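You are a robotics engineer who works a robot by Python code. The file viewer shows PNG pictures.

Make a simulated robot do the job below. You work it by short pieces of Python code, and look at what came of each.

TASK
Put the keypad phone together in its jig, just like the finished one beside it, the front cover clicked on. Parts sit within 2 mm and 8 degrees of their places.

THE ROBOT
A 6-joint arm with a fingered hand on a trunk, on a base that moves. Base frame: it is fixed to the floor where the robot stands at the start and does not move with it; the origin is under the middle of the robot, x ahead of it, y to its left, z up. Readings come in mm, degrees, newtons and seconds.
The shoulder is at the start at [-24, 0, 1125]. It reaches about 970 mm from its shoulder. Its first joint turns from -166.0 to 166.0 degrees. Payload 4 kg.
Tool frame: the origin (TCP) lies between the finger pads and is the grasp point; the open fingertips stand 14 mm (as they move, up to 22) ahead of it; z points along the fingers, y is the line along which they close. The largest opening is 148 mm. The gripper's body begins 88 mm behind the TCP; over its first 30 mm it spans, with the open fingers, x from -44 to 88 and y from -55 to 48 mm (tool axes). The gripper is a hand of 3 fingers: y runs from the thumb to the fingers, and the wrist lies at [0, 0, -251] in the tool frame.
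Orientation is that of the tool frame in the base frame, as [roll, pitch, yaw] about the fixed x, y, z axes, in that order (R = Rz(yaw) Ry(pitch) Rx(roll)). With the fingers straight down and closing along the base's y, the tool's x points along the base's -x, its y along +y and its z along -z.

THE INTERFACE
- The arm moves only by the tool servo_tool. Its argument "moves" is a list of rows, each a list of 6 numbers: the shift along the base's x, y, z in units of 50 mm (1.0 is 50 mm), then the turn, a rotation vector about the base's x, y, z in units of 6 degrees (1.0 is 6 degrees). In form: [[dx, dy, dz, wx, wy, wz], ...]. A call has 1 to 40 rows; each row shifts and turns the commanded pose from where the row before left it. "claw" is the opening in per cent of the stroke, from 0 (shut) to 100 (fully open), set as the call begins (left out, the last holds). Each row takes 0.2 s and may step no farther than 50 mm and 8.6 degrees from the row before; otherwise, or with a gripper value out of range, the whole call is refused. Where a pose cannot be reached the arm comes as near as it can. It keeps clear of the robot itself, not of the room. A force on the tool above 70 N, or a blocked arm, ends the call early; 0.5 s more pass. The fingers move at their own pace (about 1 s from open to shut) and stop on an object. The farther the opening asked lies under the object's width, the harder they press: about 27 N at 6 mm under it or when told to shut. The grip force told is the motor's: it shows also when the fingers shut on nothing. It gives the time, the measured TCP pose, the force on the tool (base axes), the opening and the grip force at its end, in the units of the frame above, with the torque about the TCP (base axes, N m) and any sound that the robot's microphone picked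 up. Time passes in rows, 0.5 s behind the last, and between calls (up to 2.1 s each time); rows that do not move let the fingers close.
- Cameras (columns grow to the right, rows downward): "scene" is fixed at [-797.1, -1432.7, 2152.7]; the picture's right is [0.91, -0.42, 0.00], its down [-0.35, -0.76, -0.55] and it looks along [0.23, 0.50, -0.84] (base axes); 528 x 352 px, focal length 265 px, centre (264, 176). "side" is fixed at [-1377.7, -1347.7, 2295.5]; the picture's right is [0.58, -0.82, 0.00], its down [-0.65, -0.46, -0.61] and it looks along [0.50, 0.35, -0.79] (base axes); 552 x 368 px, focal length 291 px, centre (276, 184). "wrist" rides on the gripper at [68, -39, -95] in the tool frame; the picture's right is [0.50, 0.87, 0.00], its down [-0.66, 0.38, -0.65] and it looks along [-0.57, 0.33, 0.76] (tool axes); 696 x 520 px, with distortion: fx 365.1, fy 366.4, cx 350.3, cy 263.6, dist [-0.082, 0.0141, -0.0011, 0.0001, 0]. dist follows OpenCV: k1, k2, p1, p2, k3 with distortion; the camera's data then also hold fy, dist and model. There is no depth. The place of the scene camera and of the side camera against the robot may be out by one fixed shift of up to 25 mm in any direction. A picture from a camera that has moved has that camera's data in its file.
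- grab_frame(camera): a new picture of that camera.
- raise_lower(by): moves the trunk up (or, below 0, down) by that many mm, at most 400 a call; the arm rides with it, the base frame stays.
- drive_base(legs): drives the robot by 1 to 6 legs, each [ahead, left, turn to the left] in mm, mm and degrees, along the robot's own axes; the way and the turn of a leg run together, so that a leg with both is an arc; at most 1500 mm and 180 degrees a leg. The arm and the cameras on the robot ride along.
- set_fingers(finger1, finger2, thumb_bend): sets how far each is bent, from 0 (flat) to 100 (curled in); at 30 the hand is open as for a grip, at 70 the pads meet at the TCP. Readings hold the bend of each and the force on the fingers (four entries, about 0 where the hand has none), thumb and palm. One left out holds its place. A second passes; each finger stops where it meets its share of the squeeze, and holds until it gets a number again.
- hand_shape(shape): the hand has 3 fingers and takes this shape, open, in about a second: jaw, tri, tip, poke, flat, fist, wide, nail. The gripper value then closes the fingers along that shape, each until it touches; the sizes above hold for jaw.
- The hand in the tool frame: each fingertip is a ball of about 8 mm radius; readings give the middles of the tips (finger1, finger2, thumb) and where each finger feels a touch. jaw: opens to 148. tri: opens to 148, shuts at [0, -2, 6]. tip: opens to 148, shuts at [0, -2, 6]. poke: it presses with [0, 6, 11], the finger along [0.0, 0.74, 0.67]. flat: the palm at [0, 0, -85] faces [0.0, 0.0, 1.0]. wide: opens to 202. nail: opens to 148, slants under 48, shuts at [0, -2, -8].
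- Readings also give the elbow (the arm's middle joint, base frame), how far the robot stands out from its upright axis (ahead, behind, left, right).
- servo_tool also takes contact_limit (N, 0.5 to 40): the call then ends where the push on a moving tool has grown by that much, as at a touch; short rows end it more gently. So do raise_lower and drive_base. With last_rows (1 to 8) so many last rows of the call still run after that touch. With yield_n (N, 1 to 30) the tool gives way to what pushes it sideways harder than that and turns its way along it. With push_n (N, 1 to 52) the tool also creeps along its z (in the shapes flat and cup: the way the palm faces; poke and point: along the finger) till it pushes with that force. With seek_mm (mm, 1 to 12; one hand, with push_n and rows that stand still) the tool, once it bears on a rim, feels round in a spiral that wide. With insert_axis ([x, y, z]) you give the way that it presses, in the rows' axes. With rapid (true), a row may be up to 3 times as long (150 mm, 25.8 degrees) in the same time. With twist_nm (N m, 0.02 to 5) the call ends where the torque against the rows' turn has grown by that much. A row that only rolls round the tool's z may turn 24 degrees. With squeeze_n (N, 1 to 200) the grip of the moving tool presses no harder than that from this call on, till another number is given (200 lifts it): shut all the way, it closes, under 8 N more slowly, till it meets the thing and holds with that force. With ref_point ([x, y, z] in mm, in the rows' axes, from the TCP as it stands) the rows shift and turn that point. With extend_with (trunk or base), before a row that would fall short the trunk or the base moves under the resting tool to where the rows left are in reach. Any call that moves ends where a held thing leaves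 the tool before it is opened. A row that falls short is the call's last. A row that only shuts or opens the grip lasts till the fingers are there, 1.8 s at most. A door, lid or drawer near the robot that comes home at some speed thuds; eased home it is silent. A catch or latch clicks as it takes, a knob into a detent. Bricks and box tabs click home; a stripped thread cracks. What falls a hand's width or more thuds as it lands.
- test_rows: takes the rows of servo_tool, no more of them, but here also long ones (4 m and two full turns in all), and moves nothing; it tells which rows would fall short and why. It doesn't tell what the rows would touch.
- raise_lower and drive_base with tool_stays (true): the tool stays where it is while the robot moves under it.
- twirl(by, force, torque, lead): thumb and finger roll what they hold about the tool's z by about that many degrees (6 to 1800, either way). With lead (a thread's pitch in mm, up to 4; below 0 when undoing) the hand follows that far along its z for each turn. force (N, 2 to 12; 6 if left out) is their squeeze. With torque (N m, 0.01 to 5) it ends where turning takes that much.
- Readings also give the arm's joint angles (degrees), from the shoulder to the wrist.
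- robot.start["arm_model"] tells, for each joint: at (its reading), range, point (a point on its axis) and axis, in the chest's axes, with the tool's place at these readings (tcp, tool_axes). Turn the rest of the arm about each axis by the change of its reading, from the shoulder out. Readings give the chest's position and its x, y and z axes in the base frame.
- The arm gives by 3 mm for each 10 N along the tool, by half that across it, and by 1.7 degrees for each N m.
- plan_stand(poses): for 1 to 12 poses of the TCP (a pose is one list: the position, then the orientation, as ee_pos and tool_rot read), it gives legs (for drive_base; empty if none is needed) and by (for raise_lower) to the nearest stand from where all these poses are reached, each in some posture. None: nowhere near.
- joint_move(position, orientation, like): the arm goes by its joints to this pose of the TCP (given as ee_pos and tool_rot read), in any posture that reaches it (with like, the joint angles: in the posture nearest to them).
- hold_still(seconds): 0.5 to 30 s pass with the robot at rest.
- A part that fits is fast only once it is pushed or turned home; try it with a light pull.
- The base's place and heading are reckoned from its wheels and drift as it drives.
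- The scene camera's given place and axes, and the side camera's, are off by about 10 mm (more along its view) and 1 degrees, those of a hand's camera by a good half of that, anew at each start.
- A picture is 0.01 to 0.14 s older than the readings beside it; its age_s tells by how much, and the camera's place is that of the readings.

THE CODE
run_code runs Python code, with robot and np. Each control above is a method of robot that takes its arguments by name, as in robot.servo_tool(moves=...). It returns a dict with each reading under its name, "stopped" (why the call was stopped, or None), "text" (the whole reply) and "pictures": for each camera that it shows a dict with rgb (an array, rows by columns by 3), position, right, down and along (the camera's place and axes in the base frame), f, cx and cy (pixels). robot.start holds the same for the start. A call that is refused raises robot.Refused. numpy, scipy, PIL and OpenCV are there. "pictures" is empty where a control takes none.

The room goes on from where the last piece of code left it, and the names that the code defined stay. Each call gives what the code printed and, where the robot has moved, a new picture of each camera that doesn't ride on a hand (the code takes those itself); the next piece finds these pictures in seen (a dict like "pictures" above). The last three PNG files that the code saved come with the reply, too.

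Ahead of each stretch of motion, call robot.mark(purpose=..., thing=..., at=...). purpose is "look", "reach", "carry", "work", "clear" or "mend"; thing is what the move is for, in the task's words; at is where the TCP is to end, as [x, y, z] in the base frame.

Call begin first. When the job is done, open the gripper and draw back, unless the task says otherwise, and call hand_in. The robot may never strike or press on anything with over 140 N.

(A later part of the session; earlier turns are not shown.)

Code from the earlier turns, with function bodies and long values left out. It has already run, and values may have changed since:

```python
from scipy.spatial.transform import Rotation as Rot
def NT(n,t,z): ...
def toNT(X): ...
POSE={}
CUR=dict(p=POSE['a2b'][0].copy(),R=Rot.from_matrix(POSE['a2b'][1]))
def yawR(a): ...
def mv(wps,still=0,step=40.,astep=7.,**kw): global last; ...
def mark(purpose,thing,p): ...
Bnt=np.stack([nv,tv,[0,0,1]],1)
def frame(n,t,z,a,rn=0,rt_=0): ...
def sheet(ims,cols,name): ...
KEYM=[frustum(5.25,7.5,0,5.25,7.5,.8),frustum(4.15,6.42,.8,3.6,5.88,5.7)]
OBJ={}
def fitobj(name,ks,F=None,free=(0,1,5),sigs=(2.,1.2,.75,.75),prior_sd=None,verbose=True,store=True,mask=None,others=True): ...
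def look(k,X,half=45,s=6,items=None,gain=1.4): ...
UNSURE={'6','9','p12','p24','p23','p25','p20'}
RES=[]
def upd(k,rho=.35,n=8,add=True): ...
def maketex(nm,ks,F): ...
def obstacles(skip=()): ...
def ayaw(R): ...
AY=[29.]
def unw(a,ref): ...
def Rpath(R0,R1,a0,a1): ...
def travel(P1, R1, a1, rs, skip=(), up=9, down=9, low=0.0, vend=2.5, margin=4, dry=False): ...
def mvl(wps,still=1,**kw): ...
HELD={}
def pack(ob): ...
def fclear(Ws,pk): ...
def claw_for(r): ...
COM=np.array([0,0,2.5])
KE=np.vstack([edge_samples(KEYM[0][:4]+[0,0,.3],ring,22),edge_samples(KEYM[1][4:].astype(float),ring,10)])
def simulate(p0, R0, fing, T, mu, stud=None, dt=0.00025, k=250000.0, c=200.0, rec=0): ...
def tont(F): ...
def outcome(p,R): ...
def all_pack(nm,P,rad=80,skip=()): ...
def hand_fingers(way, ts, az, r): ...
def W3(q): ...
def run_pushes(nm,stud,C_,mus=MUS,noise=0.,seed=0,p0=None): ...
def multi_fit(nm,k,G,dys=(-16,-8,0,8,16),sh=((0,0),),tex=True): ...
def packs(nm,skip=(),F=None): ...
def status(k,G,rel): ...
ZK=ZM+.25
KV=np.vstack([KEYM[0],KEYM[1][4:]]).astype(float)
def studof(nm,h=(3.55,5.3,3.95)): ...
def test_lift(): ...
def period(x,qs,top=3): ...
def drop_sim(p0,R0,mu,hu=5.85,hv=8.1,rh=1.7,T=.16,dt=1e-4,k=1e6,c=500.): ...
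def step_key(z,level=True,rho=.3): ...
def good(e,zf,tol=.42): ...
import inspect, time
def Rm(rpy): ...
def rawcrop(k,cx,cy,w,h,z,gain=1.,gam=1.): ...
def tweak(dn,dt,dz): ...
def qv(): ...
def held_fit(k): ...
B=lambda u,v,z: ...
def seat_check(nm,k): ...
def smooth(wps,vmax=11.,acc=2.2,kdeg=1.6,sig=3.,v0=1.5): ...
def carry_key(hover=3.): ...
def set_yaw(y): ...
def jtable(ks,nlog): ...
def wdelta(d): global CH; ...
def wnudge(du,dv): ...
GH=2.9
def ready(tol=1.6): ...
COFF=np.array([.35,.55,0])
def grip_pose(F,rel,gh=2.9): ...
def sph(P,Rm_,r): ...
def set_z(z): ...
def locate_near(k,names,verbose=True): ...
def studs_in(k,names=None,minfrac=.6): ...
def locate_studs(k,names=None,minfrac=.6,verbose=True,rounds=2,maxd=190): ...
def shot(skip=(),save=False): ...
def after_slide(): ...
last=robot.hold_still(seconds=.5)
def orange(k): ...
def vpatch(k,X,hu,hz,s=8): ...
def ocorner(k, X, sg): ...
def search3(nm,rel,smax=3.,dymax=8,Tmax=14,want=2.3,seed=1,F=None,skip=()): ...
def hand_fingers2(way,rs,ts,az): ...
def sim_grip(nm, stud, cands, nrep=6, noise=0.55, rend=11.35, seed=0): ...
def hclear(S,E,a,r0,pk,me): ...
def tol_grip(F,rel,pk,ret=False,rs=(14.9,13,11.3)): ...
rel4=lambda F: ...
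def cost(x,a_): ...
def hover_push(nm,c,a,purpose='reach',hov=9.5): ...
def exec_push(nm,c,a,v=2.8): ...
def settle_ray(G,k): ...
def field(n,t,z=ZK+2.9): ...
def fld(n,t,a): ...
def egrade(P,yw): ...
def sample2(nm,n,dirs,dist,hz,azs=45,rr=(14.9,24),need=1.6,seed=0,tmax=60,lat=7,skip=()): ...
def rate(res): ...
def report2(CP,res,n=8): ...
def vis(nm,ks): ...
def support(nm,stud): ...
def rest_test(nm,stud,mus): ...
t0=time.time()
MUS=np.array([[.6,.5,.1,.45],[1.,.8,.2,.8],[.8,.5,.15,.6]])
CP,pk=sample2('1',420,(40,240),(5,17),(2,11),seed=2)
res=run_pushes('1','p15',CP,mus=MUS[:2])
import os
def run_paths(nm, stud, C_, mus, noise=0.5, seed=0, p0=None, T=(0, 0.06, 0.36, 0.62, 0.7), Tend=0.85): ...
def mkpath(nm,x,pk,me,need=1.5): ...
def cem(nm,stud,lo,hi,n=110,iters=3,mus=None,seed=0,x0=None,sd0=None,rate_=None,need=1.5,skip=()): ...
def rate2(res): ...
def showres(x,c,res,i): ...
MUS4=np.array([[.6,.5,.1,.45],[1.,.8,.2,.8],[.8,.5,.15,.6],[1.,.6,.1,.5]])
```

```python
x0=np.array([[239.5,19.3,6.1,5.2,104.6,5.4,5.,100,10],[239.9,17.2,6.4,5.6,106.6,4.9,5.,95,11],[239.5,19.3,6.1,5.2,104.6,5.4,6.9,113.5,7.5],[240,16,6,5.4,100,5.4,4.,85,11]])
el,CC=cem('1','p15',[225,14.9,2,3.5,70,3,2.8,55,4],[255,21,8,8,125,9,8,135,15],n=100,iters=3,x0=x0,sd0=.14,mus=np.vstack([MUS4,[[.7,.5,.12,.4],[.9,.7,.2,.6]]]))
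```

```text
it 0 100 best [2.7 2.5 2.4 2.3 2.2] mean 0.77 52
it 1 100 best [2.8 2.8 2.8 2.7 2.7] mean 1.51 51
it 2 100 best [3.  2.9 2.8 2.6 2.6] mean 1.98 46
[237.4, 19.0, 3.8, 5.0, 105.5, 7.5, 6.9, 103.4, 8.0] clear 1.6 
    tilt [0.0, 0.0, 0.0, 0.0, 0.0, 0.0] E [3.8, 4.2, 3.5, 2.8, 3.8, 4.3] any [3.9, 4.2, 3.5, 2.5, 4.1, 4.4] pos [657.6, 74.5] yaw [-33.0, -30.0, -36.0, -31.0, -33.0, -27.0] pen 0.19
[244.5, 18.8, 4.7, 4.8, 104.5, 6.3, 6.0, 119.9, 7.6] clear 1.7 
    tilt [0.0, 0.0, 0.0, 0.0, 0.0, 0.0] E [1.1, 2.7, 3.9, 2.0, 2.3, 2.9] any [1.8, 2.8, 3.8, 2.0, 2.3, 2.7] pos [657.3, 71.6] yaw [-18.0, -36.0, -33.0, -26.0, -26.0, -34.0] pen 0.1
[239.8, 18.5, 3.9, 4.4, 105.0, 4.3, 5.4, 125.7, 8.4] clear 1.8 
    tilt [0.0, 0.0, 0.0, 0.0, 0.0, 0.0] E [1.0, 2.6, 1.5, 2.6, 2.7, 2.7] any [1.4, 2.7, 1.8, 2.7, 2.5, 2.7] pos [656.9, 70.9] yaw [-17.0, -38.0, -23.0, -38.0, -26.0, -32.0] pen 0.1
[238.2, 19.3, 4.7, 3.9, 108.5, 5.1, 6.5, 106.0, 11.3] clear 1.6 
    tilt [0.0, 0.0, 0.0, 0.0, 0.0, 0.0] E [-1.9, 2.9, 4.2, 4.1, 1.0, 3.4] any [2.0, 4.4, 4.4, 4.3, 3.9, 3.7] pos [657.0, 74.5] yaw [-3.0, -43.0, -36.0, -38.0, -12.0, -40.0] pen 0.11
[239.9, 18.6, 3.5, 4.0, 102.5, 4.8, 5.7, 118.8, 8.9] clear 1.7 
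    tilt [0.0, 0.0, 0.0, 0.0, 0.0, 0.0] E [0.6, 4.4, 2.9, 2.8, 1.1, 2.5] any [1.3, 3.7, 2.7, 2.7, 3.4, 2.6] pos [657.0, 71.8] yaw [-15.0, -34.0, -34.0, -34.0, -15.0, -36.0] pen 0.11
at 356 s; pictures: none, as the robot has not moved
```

```python
MUS24=np.tile(np.vstack([MUS4,[[.7,.5,.12,.4],[.9,.7,.2,.6]]]),(4,1))
res=run_paths('1','p15',CC[:5],MUS24,noise=.6,seed=11);sc=rate2(res);print(sc.mean(1).round(2),(res[1]<4).mean(1),(res[1]>50).mean(1))
cb=CC[int(np.argmax(sc.mean(1)))];print(cb[0].round(1),np.degrees(cb[1]),cb[2])
def hover_path(nm,c,a,purpose='mend',hov=11.):
    R=yawR(a);o=R.apply(COFF);S=W3(c[0][0])-o;mark(purpose,nm+' key',W3(c[0][2])-o);near=np.linalg.norm((S-CUR['p'])[:2])<30
    mvl(travel(S+[0,0,hov],R,a,c[2]+.5,up=0 if CUR['p'][2]>885 else max(0,min(12,871-CUR['p'][2])),down=0 if near else 4,vend=3,margin=2.5 if near else 4,da=8.2),claw=claw_for(c[2]),squeeze_n=200)
    k=shot([nm]);upd(k);HELD.update(nm=nm,k=k,tex=False)
    print('hand off',toNT(S+[0,0,hov]-POSE[k][0]).round(1),'r',np.linalg.norm(np.array(last['fingertips'])[:,:2],axis=1).round(1));return k
a1_=np.degrees(cb[1])-30-360
k=hover_path('1',cb,a1_);G=OBJ['1'][1]
sheet([look(k,G[0],100,3,items=[],gain=1.5),look(k,G[0],100,3,gain=1.5)],2,'c1.png')
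```

```text
[2.6 2.4 2.6 2.8 2.6] [1. 1. 1. 1. 1.] [0. 0. 0. 0. 0.]
[[665.8  65.5   3.9]
 [663.7  71.8   3.9]
 [660.6  82.6   6.5]] 238.20111382995358 19.29589777002202
t 362.6  ee [665.9  64.2 868.9] F [-0.5, -0.5, 0.1] gap 21.3 ff [0.0, 0.0, 0.0] tips [[16.0, 9.2, -8.0], [-16.6, 8.7, -8.3], [0.2, -19.1, -8.3]] touch None j6 55.2 
stud loc s164 [665.43, 65.41, 868.24] prior [666.09, 65.03, 868.57] sd [0.08, 0.07, 0.15] [('p03', [0.1, 0.3]), ('p05', [0.0, -0.1]), ('p14', [-0.1, -0.7]), ('p15', [0.0, -0.2]), ('p24', [-1.0, -0.1]), ('p25', [3.1, 0.9])]
resid [ 0.24 -0.16  0.58]
hand off [-0.2  0.5 -1. ] r [18.5 18.7 19.1]
at 363 s; pictures: scene, side, c1.png
```

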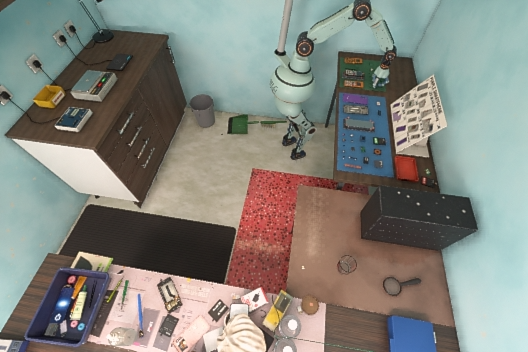

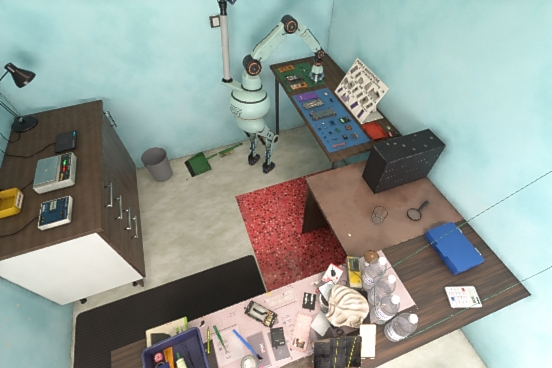

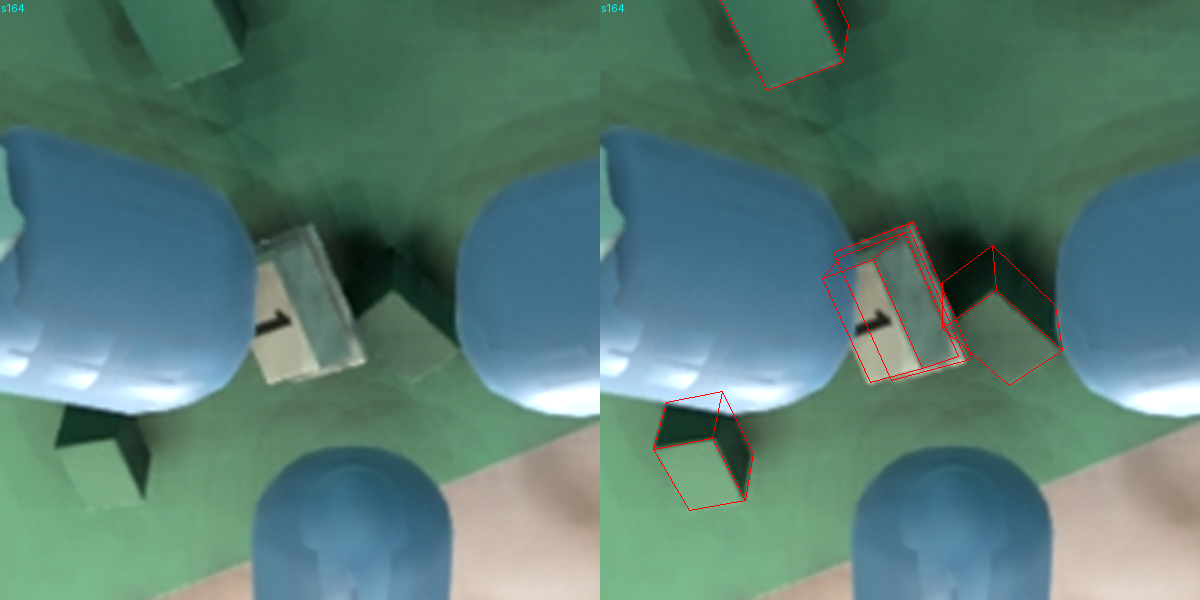

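```python
def exec_path(nm,c,a,v=3.):
    R=yawR(a);o=R.apply(COFF);S,M,E=[W3(q)-o for q in c[0]]
    mv([(S+[0,0,4.5],R,6),(S,R,2.5),(M,R,v),(E,R,v)],still=1,contact_limit=3)
    if last['stopped']: RES[:]=[]
    k=shot([nm]);upd(k);HELD['k']=k;return k
G=fitobj('1',['s163',k],free=range(6),sigs=(1,.75),verbose=False,store=True);support('1','p15')
k=exec_path('1',cb,a1_)
X=NT(657,74,855);sheet([look(k,X,90,4,items=[],gain=1.5)],1,'c1.png')
```

```text
1 [659.35, 64.41, 858.2, 5.83, -26.23, -23.07] corners [[653.9, 57.1, 7.1], [655.1, 70.5, 0.4], [663.8, 58.1, 10.8], [665.0, 71.5, 4.1]] stud corner [662.2, 61.3, 7.9] in key [3.16, -3.45, -0.64] COM [658.5, 65.5, 7.9] off line -0.41 tilt 34
t 365.5  ee [658.8  81.1 861.3] F [0.7, -0.7, 0.1] gap 21.3 ff [0.0, 0.0, 0.0] tips [[16.0, 9.2, -8.0], [-16.6, 8.7, -8.3], [0.2, -19.1, -8.3]] touch None j6 56.9 
stud loc s165 [659.42, 82.61, 860.06] prior [658.76, 81.8, 861.62] sd [0.09, 0.05, 0.12] [('p03', [-0.0, 0.4]), ('p05', [0.4, 0.1]), ('p13', [-0.1, -1.0]), ('p14', [0.1, -0.4]), ('p15', [0.4, -0.1]), ('p24', [-0.6, 0.9])]
resid [-0.4  -0.3   1.05]
at 366 s; pictures: scene, side, c1.png
```

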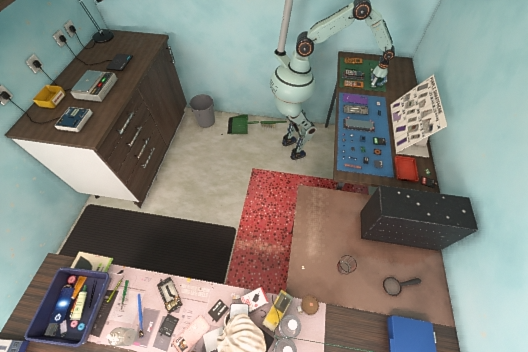

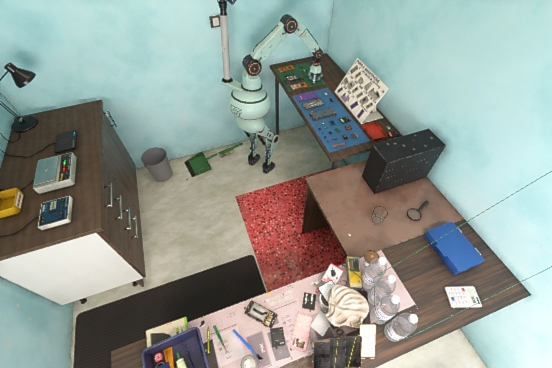

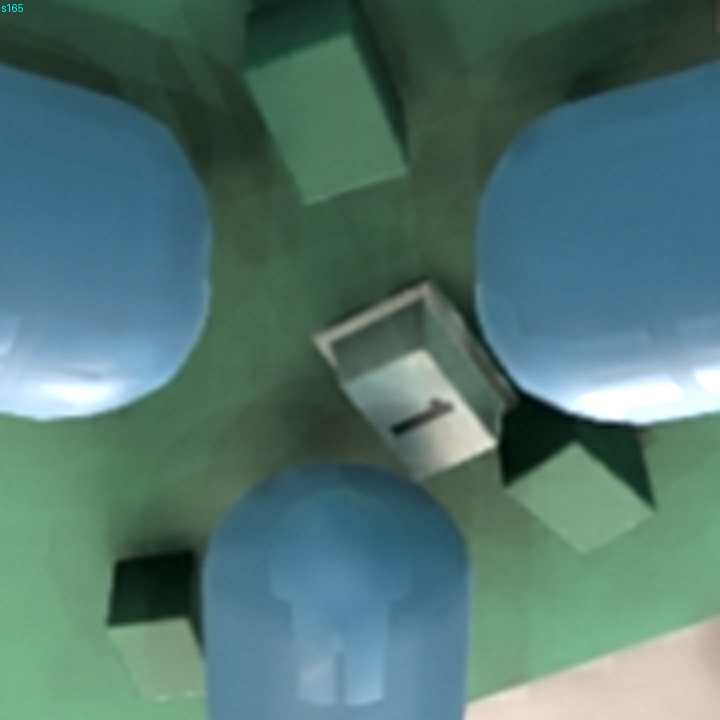

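```python
import inspect,time
import linecache
G=multi_fit('1','s165',frame(660,69,ZK,7))
print(G)
```

```text
[(5.16, [659.48, 69.72, 852.65, 1.48]), (5.16, [659.48, 69.73, 852.65, 1.5]), (5.16, [659.49, 69.73, 852.65, 1.53]), (5.16, [659.5, 69.73, 852.65, 1.66])]
(array([ 591.1, -300.7,  852.6]), array([[ 0.9,  0.5,  0. ],
       [-0.5,  0.9,  0. ],
       [ 0. ,  0. ,  1. ]]))
at 366 s; pictures: none, as the robot has not moved
```

```python
G=OBJ['1'][1];k='s165'
sheet([look(k,G[0],80,4,items=[],gain=1.6),look(k,G[0],80,4,gain=1.6)],2,'c1.png')
pk,me=packs('1')
for rel in (0,60,120,180,240,300): print(rel,tol_grip(G,rel,pk,True))
for n_,o in OBJ.items():
    if np.linalg.norm(o[1][0][:2]-G[0][:2])<60: print(n_,toNT(o[1][0]).round(1))
print(AY,last['joints'] if 'joints' in last else last.keys())
```

```text
0 (np.float64(-2.6476533025365), -3.5, -0.7, -1)
60 (np.float64(-3.4563512279908597), 3.5, -0.7, -1)
120 (np.float64(-2.5925618143151334), -3.5, -0.7, -1)
180 (np.float64(-3.406600344844012), 3.5, -0.7, -1)
240 (np.float64(-2.6127768027870744), -3.5, -0.7, -1)
300 (np.float64(-3.4278076827718094), 3.5, -0.7, -1)
p04 [627.5  97.6 852.4]
p05 [626.8  57.6 852.4]
p14 [667.5  96.8 852.4]
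p15 [666.7  56.8 852.4]
p24 [707.5  96.  852.4]
p25 [706.7  56.  852.4]
9 [698.   90.1 857.3]
1 [659.5  69.7 852.6]
[np.float64(-151.79888617004642)] dict_keys(['stopped', 'text', 't', 'ee_pos', 'tool_rot', 'contact_force', 'moment', 'finger_gap', 'gripper_force', 'shape', 'bend', 'finger forces', 'fingertips', 'joint angles', 'elbow', "joints allow a turn about the tool's z of", 'trunk travel left (down, up)', 'robot x, y, heading', 'stands out', 'chest position', 'chest axes', 'pictures'])
at 366 s; pictures: c1.png
```

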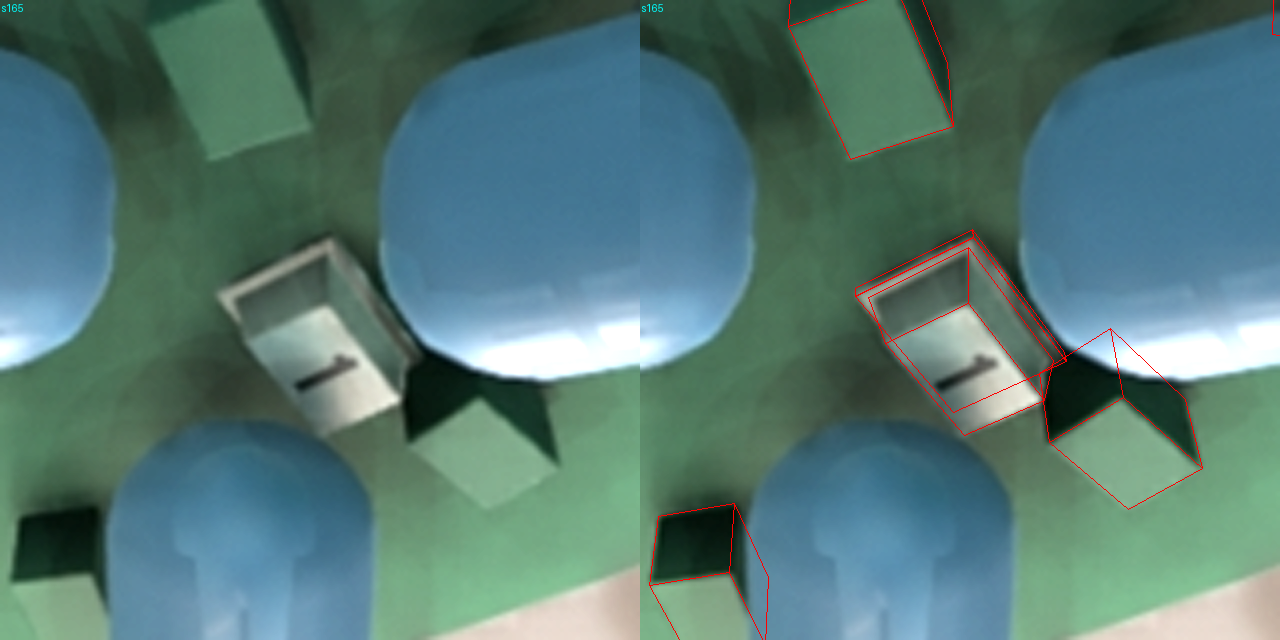

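```python
# map of clearance for aligned grips
for yaw in (0,10,-10):
  print('yaw',yaw)
  for t_ in (72,70,68,66,64):
    print(t_,[round(float(fld([n_],[t_],[yaw])[0]),1) for n_ in range(643,657)])
CP,pk=sample2('1',150,(170,200),(8,13),(2.4,4),azs=40,rr=(14.9,22),need=1.5,tmax=40,lat=2.5)
res=run_pushes('1','p15',CP,mus=MUS4,noise=.4)
idx=report2(CP,res,10)
```

```text
yaw 0
72 [1.1, 1.1, 1.2, 1.4, 1.2, 1.2, 1.2, 1.3, 1.5, 1.6, 1.6, 0.8, -0.1, -1.0]
70 [2.0, 2.0, 2.1, 2.2, 2.4, 2.6, 2.6, 2.6, 2.8, 2.8, 2.1, 1.1, 0.2, -0.7]
68 [3.1, 3.1, 3.2, 3.3, 3.5, 3.8, 4.1, 4.2, 4.2, 3.4, 2.4, 1.5, 0.6, -0.3]
66 [2.5, 2.8, 3.1, 3.5, 3.9, 3.6, 3.3, 3.0, 2.9, 2.7, 2.5, 1.9, 0.9, 0.0]
64 [0.7, 1.0, 1.3, 1.7, 2.2, 1.9, 1.5, 1.2, 1.0, 0.8, 0.6, 0.5, 0.3, 0.1]
yaw 10
72 [-0.1, -0.2, -0.3, -0.4, -0.4, -0.5, -0.6, -0.7, -0.7, -0.7, -0.5, -1.0, -1.8, -2.6]
70 [0.7, 0.6, 0.6, 0.6, 0.5, 0.5, 0.4, 0.3, 0.2, 0.3, 0.2, -0.7, -1.5, -2.3]
68 [1.2, 1.2, 1.1, 1.0, 1.0, 1.1, 1.2, 1.5, 1.4, 1.5, 0.6, -0.3, -1.2, -2.0]
66 [0.7, 1.0, 1.3, 1.6, 1.8, 1.9, 2.0, 2.3, 2.6, 1.9, 0.9, 0.0, -0.9, -1.7]
64 [-1.0, -0.8, -0.5, -0.1, 0.2, 0.5, 0.8, 1.2, 1.7, 2.2, 1.3, 0.4, -0.5, -1.4]
yaw -10
72 [0.1, 0.0, -0.1, -0.2, -0.3, -0.4, -0.4, -0.4, -0.2, 0.1, 0.5, 0.5, 0.6, 0.8]
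70 [1.3, 1.2, 1.0, 0.9, 0.8, 0.7, 0.6, 0.7, 0.8, 0.7, 0.7, 0.7, 0.8, 1.0]
68 [2.3, 2.1, 2.0, 1.9, 1.8, 1.7, 1.6, 1.5, 1.4, 1.3, 1.3, 1.3, 1.4, 1.4]
66 [3.3, 3.1, 2.7, 2.5, 2.2, 1.8, 1.4, 1.2, 1.0, 0.9, 0.7, 0.5, 0.3, 0.2]
64 [1.9, 1.4, 1.0, 0.7, 0.5, 0.1, -0.3, -0.6, -0.8, -0.9, -1.1, -1.3, -1.4, -1.6]
tries 11749 150
23 sc 2.7 S [652.7, 64.7, 3.2] d [-10.0, -0.1] az 21 r 20.1 tilt [0.0, 0.0, 0.0, 0.0] E [2.0, 1.0, 2.3, 1.7] any [3.5, 3.2, 3.8, 3.4] pos [651.8, 69.5] yaw [10.0, 13.0, 9.0, 10.0]
81 sc 2.64 S [653.2, 65.8, 3.3] d [-12.3, -2.6] az 21 r 19.1 tilt [0.0, 0.0, 0.0, 0.0] E [1.7, 1.7, 1.4, 1.6] any [4.2, 4.2, 4.0, 4.2] pos [648.6, 67.8] yaw [13.0, 14.0, 15.0, 13.0]
1 sc 2.64 S [656.4, 68.1, 3.7] d [-11.2, -2.3] az 17 r 15.4 tilt [0.0, 0.0, 0.0, 0.0] E [2.3, 1.6, 1.5, 0.9] any [4.1, 3.9, 3.8, 3.9] pos [649.8, 68.1] yaw [11.0, 14.0, 15.0, 16.0]
116 sc 2.6 S [652.1, 65.4, 3.3] d [-12.5, -4.5] az 25 r 21.5 tilt [0.0, 0.0, 0.0, 0.0] E [2.1, 1.4, 1.6, 0.9] any [4.2, 4.1, 4.2, 4.3] pos [650.1, 67.2] yaw [14.0, 18.0, 16.0, 19.0]
137 sc 2.59 S [656.1, 66.4, 3.3] d [-11.9, -1.3] az 20 r 16.2 tilt [0.0, 0.0, 0.0, 0.0] E [1.2, 1.3, 3.2, 0.9] any [4.1, 4.1, 4.1, 4.1] pos [650.4, 68.7] yaw [15.0, 14.0, 7.0, 16.0]
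12 sc 2.33 S [652.8, 65.5, 3.2] d [-10.8, -3.8] az 27 r 20.9 tilt [0.0, 0.0, 0.0, 0.0] E [2.1, 0.1, 1.3, 1.6] any [4.1, 4.2, 4.0, 4.1] pos [651.4, 67.6] yaw [14.0, 22.0, 17.0, 16.0]
114 sc 2.3 S [651.4, 65.6, 3.6] d [-10.9, -3.0] az 21 r 21.0 tilt [0.0, 0.0, 0.0, 0.0] E [0.5, 1.3, 2.6, 1.0] any [4.0, 4.1, 4.2, 3.9] pos [651.7, 68.3] yaw [19.0, 17.0, 12.0, 17.0]
10 sc 2.28 S [656.3, 68.5, 3.6] d [-9.3, -3.4] az 19 r 15.4 tilt [0.0, 0.0, 0.0, 0.0] E [0.5, 1.9, 1.7, 1.0] any [3.5, 4.1, 4.1, 3.8] pos [652.9, 68.3] yaw [16.0, 13.0, 14.0, 16.0]
78 sc 2.27 S [651.5, 63.6, 3.1] d [-11.5, -0.9] az 23 r 21.5 tilt [0.0, 0.0, 0.0, 0.0] E [1.5, 1.8, 0.5, 1.1] any [4.1, 4.1, 4.1, 4.2] pos [650.0, 68.8] yaw [13.0, 12.0, 19.0, 14.0]
46 sc 2.25 S [655.0, 66.9, 3.5] d [-13.4, -3.8] az 24 r 18.2 tilt [0.0, 0.0, 0.0, 0.0] E [1.4, 1.7, 1.2, 0.3] any [4.2, 4.2, 4.1, 4.2] pos [649.3, 67.4] yaw [16.0, 15.0, 17.0, 24.0]
at 366 s; pictures: none, as the robot has not moved
```

```python
def rate3(res):
    e,an=egrade(res[0],res[2]);tl=res[1]
    return np.where(tl<4,np.where(e>.9,1.5+np.minimum(e,3.5)*.6,np.where(an>1.2,1.+.1*np.minimum(an,3),.3+.1*np.maximum(an,-3))),np.where(tl<50,-.6,-4))-np.maximum(0,res[3]-.2)*3
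print([ (a,round(float(fld([659.5],[69.7],[a])[0]),1)) for a in range(0,120,10)])
el,CC=cem('1','p15',[-25,14.9,-3,2.6,165,3,2.6,165,3],[45,22,3,3.8,205,8,3.8,215,8],n=90,iters=4,rate_=rate3,need=1.4)
```

```text
[(0, -3.4), (10, -4.5), (20, -4.8), (30, -4.8), (40, -4.8), (50, -4.7), (60, -4.4), (70, -3.4), (80, -1.9), (90, -0.2), (100, -0.4), (110, -1.9)]
it 0 90 best [2.3 2.2 2.1 2.  1.9] mean 1.16 33
it 1 90 best [2.3 2.3 2.2 2.2 2.2] mean 1.47 29
it 2 90 best [2.7 2.4 2.3 2.3 2.3] mean 1.9 27
it 3 90 best [2.8 2.6 2.5 2.4 2.4] mean 2.02 32
[21.4, 21.3, -0.3, 3.6, 183.9, 6.1, 3.6, 203.5, 4.4] clear 1.5 
    tilt [0.0, 0.0, 0.0, 0.0] E [2.3, 2.6, 2.6, 1.0] any [4.3, 4.1, 4.0, 4.2] pos [650.4, 67.4] yaw [13.0, 12.0, 13.0, 18.0] pen 0.23
[23.0, 20.6, 0.7, 3.3, 199.6, 3.6, 3.3, 197.6, 5.7] clear 1.5 
    tilt [0.0, 0.0, 0.0, 0.0] E [2.6, 3.0, 1.8, -0.2] any [4.0, 3.9, 4.2, 3.2] pos [652.1, 67.9] yaw [11.0, 7.0, 14.0, 18.0] pen 0.16
[19.8, 19.7, -1.2, 3.6, 183.0, 6.3, 3.7, 210.4, 4.9] clear 1.4 
    tilt [0.0, 0.0, 0.0, 0.0] E [2.3, 2.3, 0.7, 2.3] any [4.2, 4.2, 4.0, 4.2] pos [650.5, 67.1] yaw [14.0, 14.0, 19.0, 13.0] pen 0.21
[30.3, 19.9, -2.7, 3.0, 173.8, 5.3, 3.0, 165.2, 4.8] clear 1.6 
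    tilt [0.0, 0.0, 0.0, 0.0] E [1.6, 1.6, 1.1, 1.6] any [2.9, 2.3, 3.1, 3.0] pos [652.5, 70.3] yaw [30.0, 33.0, 33.0, 30.0] pen 0.12
[30.5, 19.8, -2.5, 3.0, 176.9, 5.7, 3.1, 166.4, 4.5] clear 1.7 
    tilt [0.0, 0.0, 0.0, 0.0] E [1.2, 1.7, 1.2, 1.8] any [2.9, 2.2, 2.9, 2.6] pos [652.7, 70.3] yaw [32.0, 32.0, 31.0, 33.0] pen 0.06
at 366 s; pictures: none, as the robot has not moved
```

```python
c=CC[0];a=el[0][0]-150;print(c,a)
UNSURE.add('1')
k=hover_path('1',c,a,purpose='mend')
G=multi_fit('1',k,OBJ['1'][1],dys=(0,))
sheet([look(k,G[0],90,4,items=[],gain=1.6),look(k,G[0],90,4,gain=1.6)],2,'c1.png')
```

```text
(array([[651.5,  64.3,   3.6],
       [644. ,  63.8,   3.6],
       [639.9,  62.1,   3.6]]), np.float64(0.3730570668482864), np.float64(21.29785187888412), np.float64(1.527144651554769)) -128.62540455206337
t 367.3  ee [648.7  63.4 867.1] F [0.5, -0.6, 0.1] gap 24.9 ff [0.0, 0.1, 0.1] tips [[18.2, 9.8, -8.3], [-17.9, 9.7, -8.1], [0.3, -21.3, -8.0]] touch None j6 31.5 
stud loc s166 [650.62, 63.76, 867.09] prior [649.83, 62.97, 867.54] sd [0.07, 0.1, 0.16] [('p04', [-0.1, 0.5]), ('p14', [0.0, -1.4]), ('p15', [0.3, -0.2]), ('p24', [-0.1, 0.3])]
resid [-0.31 -0.59  0.39]
hand off [ 0.3  0.6 -0.1] r [20.7 20.4 21.3]
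[(4.89, [659.46, 69.77, 852.65, 1.15])]
at 367 s; pictures: scene, side, c1.png
```

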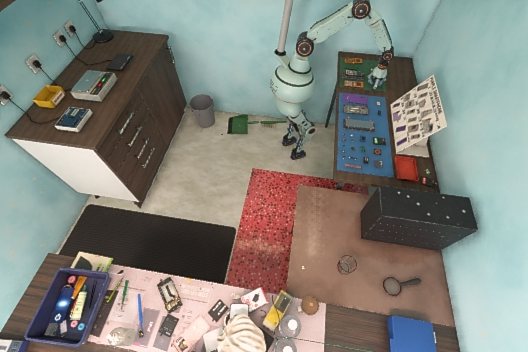

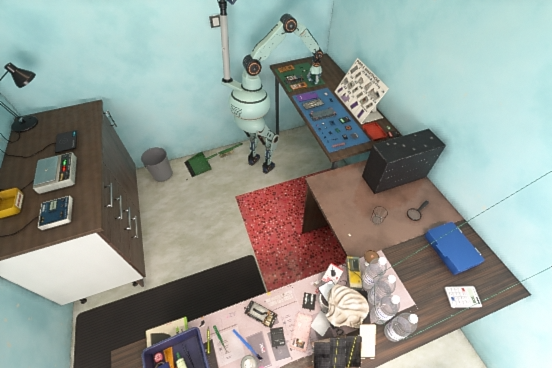

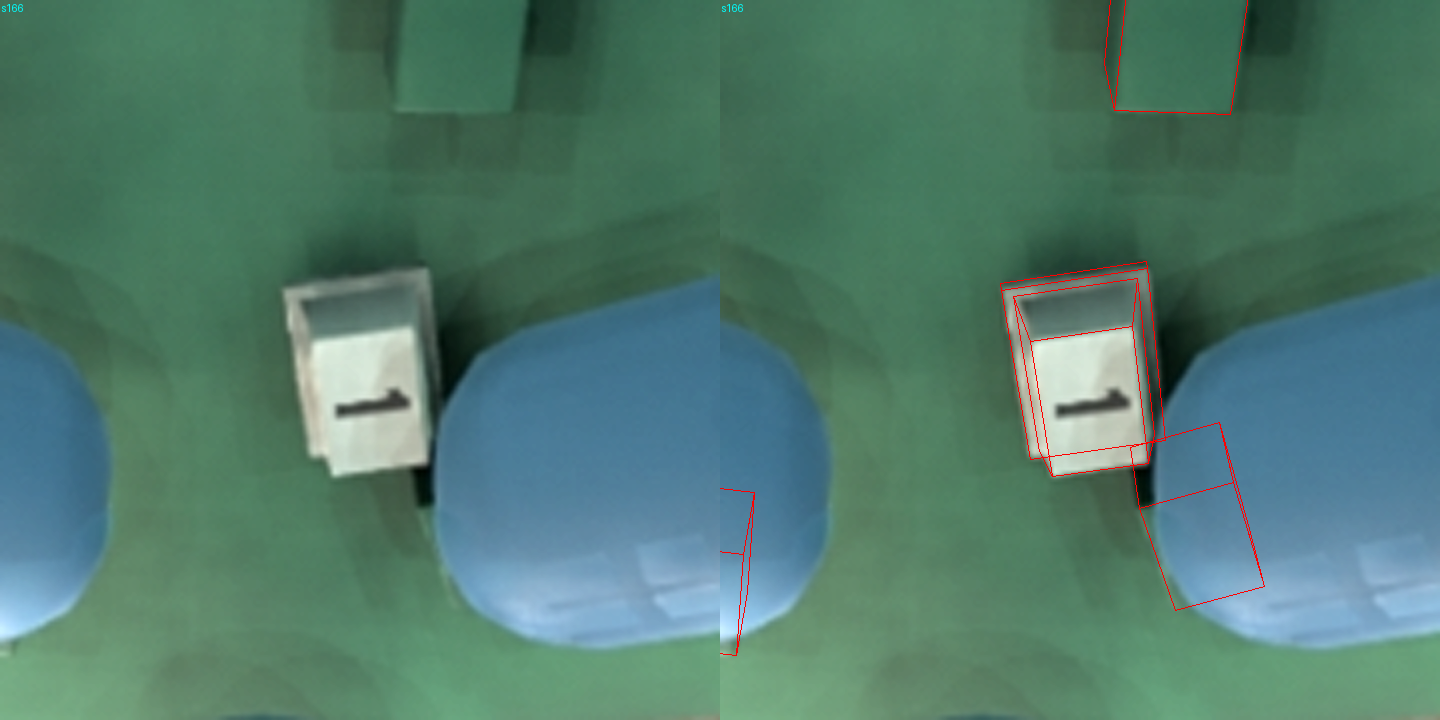

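```python
maketex('1',[k],OBJ['1'][1])
c2=(c[0]+np.array([[.6,.2,0],[.4,0,0],[.3,-.3,0]]),)+c[1:]
k=exec_path('1',c2,a)
G=multi_fit('1',k,frame(650.4,67.4,ZK,12),sh=((0,0),(1.5,0),(-1.5,0)))
sheet([look(k,G[0],90,4,items=[],gain=1.6),look(k,G[0],90,4,gain=1.6)],2,'c1.png')
pk,me=packs('1')
for rel in (60,240): print(rel,tol_grip(G,rel,pk,True))
```

```text
t 369.6  ee [638.9  61.  858.2] F [-0.3, -0.2, 0.1] gap 24.4 ff [0.0, 0.0, 0.0] tips [[18.2, 9.8, -8.3], [-17.9, 9.7, -8.1], [0.3, -21.3, -8.0]] touch None j6 30.9 
stud loc s167 [640.1, 61.85, 856.81] prior [639.72, 61.75, 857.13] sd [0.05, 0.08, 0.13] [('p04', [-0.2, 0.1]), ('p05', [0.2, -0.2]), ('p14', [0.0, 0.1]), ('p24', [-0.0, -0.1])]
resid [ 0.33 -0.15  0.79]
[(4.1, [651.12, 68.22, 852.65, 21.05]), (4.1, [651.11, 68.22, 852.65, 21.19]), (4.1, [651.1, 68.22, 852.65, 21.16]), (4.1, [651.1, 68.21, 852.65, 21.13])]
60 (np.float64(-1.596290154068797), 3.5, -0.7, -1)
240 (np.float64(0.5032732227766031), -3.5, -0.7, -1)
at 370 s; pictures: scene, side, c1.png
```

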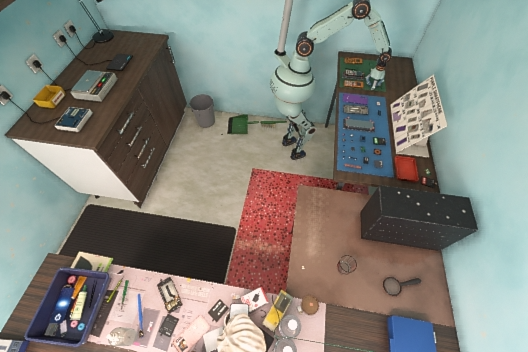

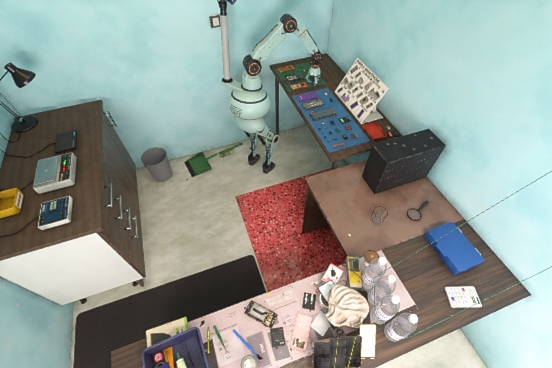

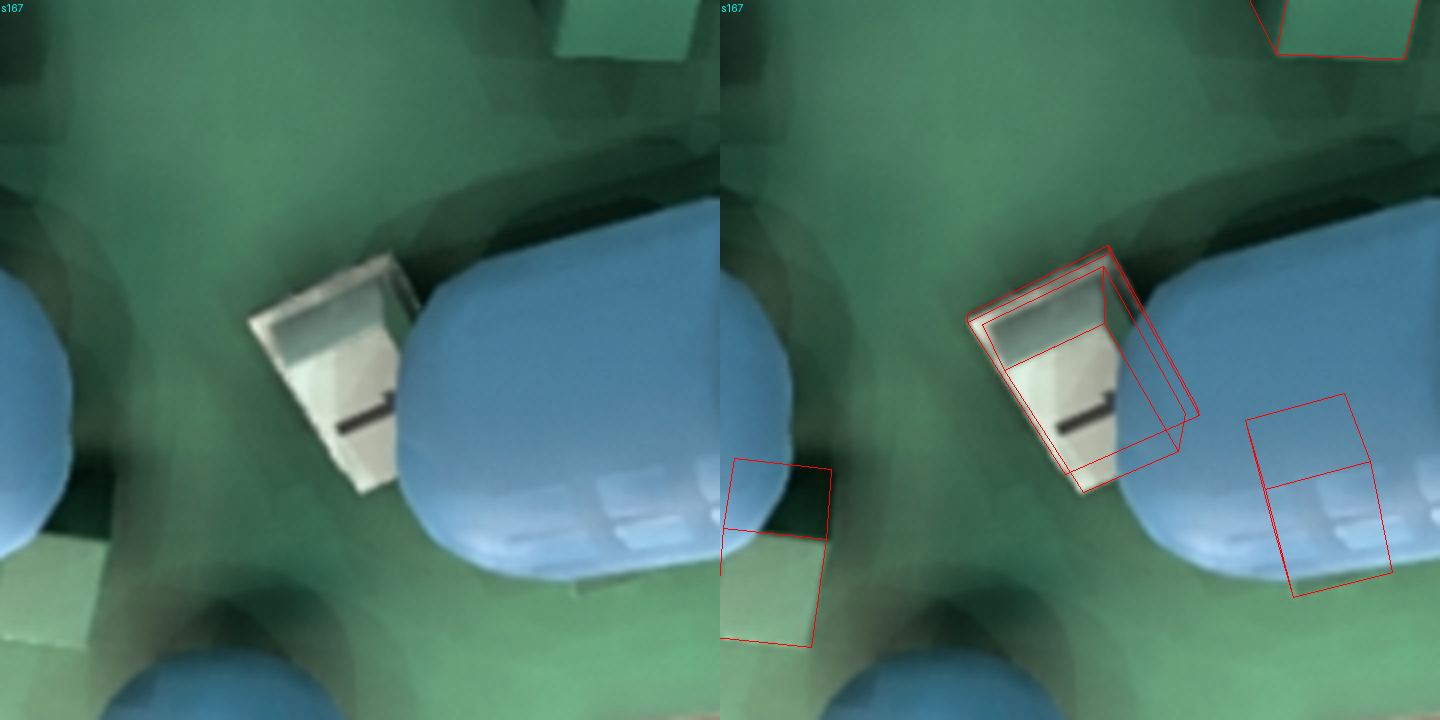

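```python
G=OBJ['1'][1]
for dy in range(-21,1,3):
    P,R=grip_pose(G,240,GH);R=Rot.from_euler('z',dy,degrees=True)*R;Rm_=R.as_matrix();out=[]
    for dn,dt in ((0,0),(0,-1),(0,-2),(1,-1),(-1,-1),(.7,-2)):
        out.append(round(fclear([sph(P+Bnt@[dn,dt,0],Rm_,r) for r in (14.9,13,11.3)],pk)[0],1))
    print(dy,out,fclear([sph(P,Rm_,r) for r in (14.9,13,11.3)],pk)[1],'key',round(fclear([sph(P,Rm_,14.9)],me)[0],1))
for yaw in (21,15,10,5,0):
  print('yaw',yaw)
  for t_ in (69,68,67,66,65,64,63):
    print(t_,[round(float(fld([n_],[t_],[yaw])[0]),1) for n_ in range(648,656)])
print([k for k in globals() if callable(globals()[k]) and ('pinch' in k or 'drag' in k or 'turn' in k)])
```

```text
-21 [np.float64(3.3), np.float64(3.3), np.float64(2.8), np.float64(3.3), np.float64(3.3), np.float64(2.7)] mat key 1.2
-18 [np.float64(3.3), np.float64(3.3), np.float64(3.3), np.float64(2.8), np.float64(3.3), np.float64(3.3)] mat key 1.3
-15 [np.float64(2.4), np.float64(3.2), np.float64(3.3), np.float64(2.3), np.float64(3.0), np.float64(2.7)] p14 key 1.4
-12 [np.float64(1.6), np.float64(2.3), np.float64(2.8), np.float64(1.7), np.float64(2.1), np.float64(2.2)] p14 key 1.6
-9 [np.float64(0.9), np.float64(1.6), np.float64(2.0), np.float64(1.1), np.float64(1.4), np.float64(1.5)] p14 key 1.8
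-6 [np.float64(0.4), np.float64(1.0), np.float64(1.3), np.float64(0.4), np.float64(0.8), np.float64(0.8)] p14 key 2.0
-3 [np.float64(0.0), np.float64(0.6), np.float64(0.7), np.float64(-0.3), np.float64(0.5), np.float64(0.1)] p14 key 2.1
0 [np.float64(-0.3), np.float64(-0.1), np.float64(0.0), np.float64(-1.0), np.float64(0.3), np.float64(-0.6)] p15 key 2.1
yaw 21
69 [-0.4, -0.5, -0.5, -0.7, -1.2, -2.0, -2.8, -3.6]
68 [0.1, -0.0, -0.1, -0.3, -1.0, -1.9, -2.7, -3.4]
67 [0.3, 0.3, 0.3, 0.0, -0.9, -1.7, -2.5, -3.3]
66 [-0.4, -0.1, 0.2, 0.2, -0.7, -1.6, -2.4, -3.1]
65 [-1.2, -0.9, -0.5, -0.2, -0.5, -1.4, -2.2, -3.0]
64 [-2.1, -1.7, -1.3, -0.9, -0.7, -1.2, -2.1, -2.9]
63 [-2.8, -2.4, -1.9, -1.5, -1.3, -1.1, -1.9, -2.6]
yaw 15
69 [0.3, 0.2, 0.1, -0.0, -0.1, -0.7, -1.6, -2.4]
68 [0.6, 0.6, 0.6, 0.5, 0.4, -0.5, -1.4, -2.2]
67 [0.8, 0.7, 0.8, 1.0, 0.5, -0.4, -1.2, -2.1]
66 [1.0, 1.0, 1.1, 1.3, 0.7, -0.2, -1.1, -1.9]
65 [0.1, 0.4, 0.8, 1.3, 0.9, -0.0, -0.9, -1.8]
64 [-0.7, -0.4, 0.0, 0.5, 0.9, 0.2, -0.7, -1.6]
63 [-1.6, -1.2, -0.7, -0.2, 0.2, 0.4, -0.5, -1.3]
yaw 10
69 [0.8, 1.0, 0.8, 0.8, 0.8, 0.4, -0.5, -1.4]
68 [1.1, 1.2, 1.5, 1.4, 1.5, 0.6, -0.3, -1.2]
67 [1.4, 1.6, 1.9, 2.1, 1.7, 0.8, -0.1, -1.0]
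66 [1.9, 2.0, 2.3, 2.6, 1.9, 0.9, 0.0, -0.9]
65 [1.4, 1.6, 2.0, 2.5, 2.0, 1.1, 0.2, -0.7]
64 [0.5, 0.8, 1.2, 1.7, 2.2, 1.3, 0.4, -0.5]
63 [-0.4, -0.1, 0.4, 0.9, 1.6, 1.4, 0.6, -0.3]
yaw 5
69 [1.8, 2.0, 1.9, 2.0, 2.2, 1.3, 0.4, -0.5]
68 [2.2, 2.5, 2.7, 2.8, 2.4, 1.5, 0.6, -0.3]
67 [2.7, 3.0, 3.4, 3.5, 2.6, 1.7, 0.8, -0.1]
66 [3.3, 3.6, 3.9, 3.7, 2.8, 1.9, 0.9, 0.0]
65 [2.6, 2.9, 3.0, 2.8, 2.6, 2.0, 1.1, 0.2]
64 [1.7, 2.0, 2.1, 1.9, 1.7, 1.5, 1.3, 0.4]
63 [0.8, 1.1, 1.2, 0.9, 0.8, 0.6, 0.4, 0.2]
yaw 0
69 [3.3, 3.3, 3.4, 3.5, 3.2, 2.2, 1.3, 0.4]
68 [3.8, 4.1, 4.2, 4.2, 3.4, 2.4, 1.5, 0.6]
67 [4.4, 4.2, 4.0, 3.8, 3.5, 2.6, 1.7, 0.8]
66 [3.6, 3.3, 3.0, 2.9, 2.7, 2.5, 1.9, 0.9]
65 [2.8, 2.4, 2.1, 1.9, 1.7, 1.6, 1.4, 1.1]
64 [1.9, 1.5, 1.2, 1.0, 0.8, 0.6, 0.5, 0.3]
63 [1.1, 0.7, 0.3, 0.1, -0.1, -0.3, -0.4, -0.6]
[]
at 370 s; pictures: none, as the robot has not moved
```

```python
P1,R1=grip_pose(G,240,GH);R1=Rot.from_euler('z',-13,degrees=True)*R1;P1=P1+Bnt@[-.2,-.8,0]
P0,R0=POSE[k][0],Rot.from_matrix(POSE[k][1]);a0=unw(ayaw(R0),AY[0]);a1=unw(ayaw(R1),a0);print(a0,a1,toNT(P1))
Rs=Rpath(R0,R1,a0,a1)
for s in np.linspace(0,1,6):
    P=P0+(P1-P0)*s;Rm_=Rs(s).as_matrix()
    print(round(s,1),[(r,round(fclear([sph(P,Rm_,r)],pk)[0],1),round(fclear([sph(P,Rm_,r)],me)[0],1)) for r in (21,19,17,14.9)])
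```

```text
-129.02802211500097 -111.95355795545265 [650.3  67.2 855.5]
0.0 [(21, np.float64(1.3), np.float64(0.1)), (19, np.float64(1.2), np.float64(-1.6)), (17, np.float64(1.6), np.float64(-1.6)), (14.9, np.float64(1.5), np.float64(-1.6))]
0.2 [(21, np.float64(2.9), np.float64(1.6)), (19, np.float64(2.5), np.float64(0.1)), (17, np.float64(2.3), np.float64(-1.9)), (14.9, np.float64(2.1), np.float64(-1.9))]
0.4 [(21, np.float64(4.1), np.float64(3.3)), (19, np.float64(3.7), np.float64(1.6)), (17, np.float64(3.2), np.float64(0.1)), (14.9, np.float64(2.7), np.float64(-2.0))]
0.6 [(21, np.float64(3.8), np.float64(3.8)), (19, np.float64(3.8), np.float64(3.3)), (17, np.float64(3.8), np.float64(1.6)), (14.9, np.float64(3.4), np.float64(-0.0))]
0.8 [(21, np.float64(2.7), np.float64(3.6)), (19, np.float64(2.9), np.float64(3.6)), (17, np.float64(3.5), np.float64(3.3)), (14.9, np.float64(3.6), np.float64(1.5))]
1.0 [(21, np.float64(1.1), np.float64(3.3)), (19, np.float64(1.4), np.float64(3.3)), (17, np.float64(1.7), np.float64(3.3)), (14.9, np.float64(2.4), np.float64(1.6))]
at 370 s; pictures: none, as the robot has not moved
```

```python
mark('mend','1 key',P1)
mv([(P0+(P1-P0)*.4,Rs(.4),5),(P0+(P1-P0)*.8,Rs(.8),5)],still=0,contact_limit=2.5)
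if not last['stopped']:
    mv([(P1,R1,3)],still=3,claw=9.5,squeeze_n=2)
AY[0]=a1
HELD.update(nm='1',rel=240,tex=True)
k=shot(['1']);upd(k);HELD['k']=k;G=multi_fit('1',k,G,dys=(0,));status(k,G,240)
```

```text
t 370.5  ee [647.3  67.1 858. ] F [-0.3, -0.8, -0.6] gap 24.4 ff [0.0, 0.1, 0.1] tips [[18.2, 9.8, -8.3], [-17.9, 9.7, -8.1], [0.3, -21.3, -8.0]] touch None j6 18.4 
t 371.7  ee [650.1  65.8 856.7] F [0.1, -0.19, -0.25] gap 14.2 ff [0.1, 0.0, 0.0] tips [[12.8, 7.8, -7.3], [-13.1, 6.4, -7.4], [-0.6, -15.2, -7.9]] touch None j6 15.0 
stud loc s168 [650.41, 67.01, 856.91] prior [650.11, 66.76, 857.03] sd [0.08, 0.14, 0.16] [('p04', [-0.0, -1.9]), ('p05', [0.2, 0.6]), ('p14', [-0.8, 2.9]), ('p15', [1.2, 2.0]), ('p24', [-0.1, -1.0]), ('p25', [0.6, -0.9]), ('matNR', [-1.1, 0.1])]
resid [ 0.17 -0.17  1.4 ]
[(4.78, [651.11, 67.43, 852.65, 21.39])]
tips in key frame [[13.6, 3.8, 11.6], [-5.2, -14.0, 11.7], [-12.3, 9.9, 12.2]] height 4.26 rel -133.4 hand tilt [0. 0.]
closing clearance (np.float64(3.404093092078888), 'p15') centre off (key frame) [ 0.2  0.1 -1.4]
at 372 s; pictures: scene, side, c1.png
```

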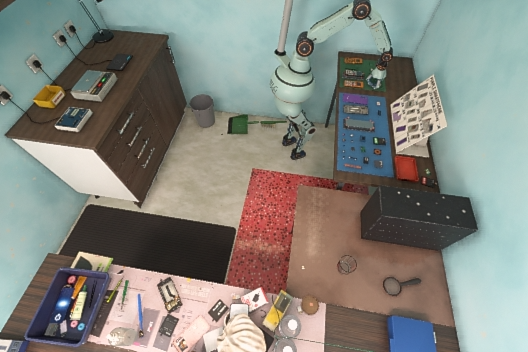

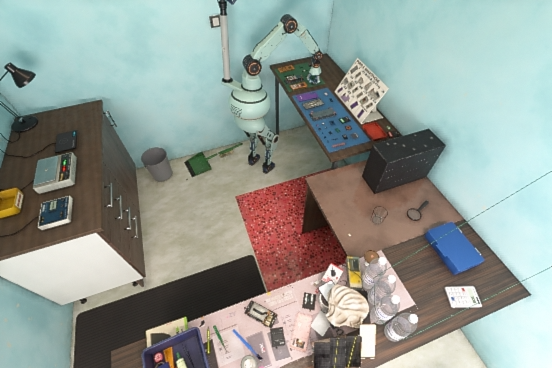

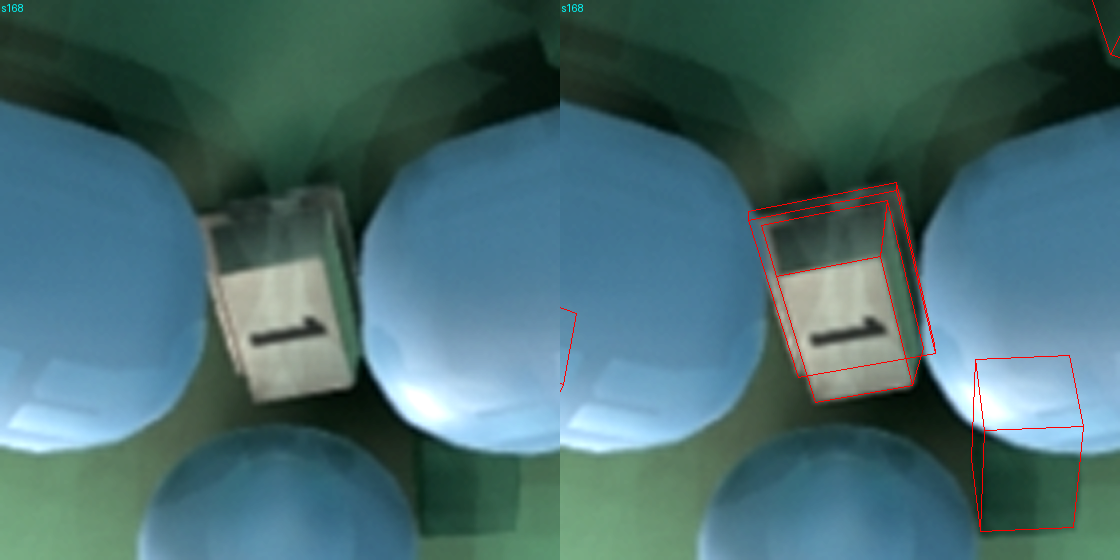

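```python
OBJ['1']=(KEYM,frame(651.1,68.1,ZK,21.2))
mv([(CUR['p']+Bnt@[.2,0,0]+[0,0,855.5-CUR['p'][2]-.3],CUR['R'],3)],still=0)
k=shot(['1']);upd(k);HELD['k']=k;G=multi_fit('1',k,OBJ['1'][1],dys=(0,));status(k,G,240)
```

```text
t 372.1  ee [649.3  66.8 855.6] F [-0.4, 0.4, 0.0] gap 13.9 ff [0.0, 0.0, 0.1] tips [[12.8, 7.8, -7.3], [-13.1, 6.4, -7.4], [-0.6, -15.2, -7.9]] touch None j6 14.8 
stud loc s169 [650.29, 66.2, 855.46] prior [649.64, 66.55, 856.05] sd [0.07, 0.13, 0.17] [('p04', [-0.5, -0.4]), ('p05', [2.1, -3.1]), ('p14', [-0.5, 2.8]), ('p15', [0.8, 2.5]), ('p24', [-0.2, -0.3]), ('p25', [1.1, -0.3]), ('matNR', [-0.6, 0.5])]
resid [-0.13 -0.86  0.66]
[(5.3, [650.94, 67.92, 852.65, 21.04])]
tips in key frame [[13.2, 2.6, 10.2], [-5.6, -15.3, 10.2], [-12.8, 8.6, 10.7]] height 2.81 rel -133.2 hand tilt [0.2 0.1]
closing clearance (np.float64(3.1175866831879198), 'p14') centre off (key frame) [0.6 1.3 0.1]
at 372 s; pictures: scene, side, c1.png
```

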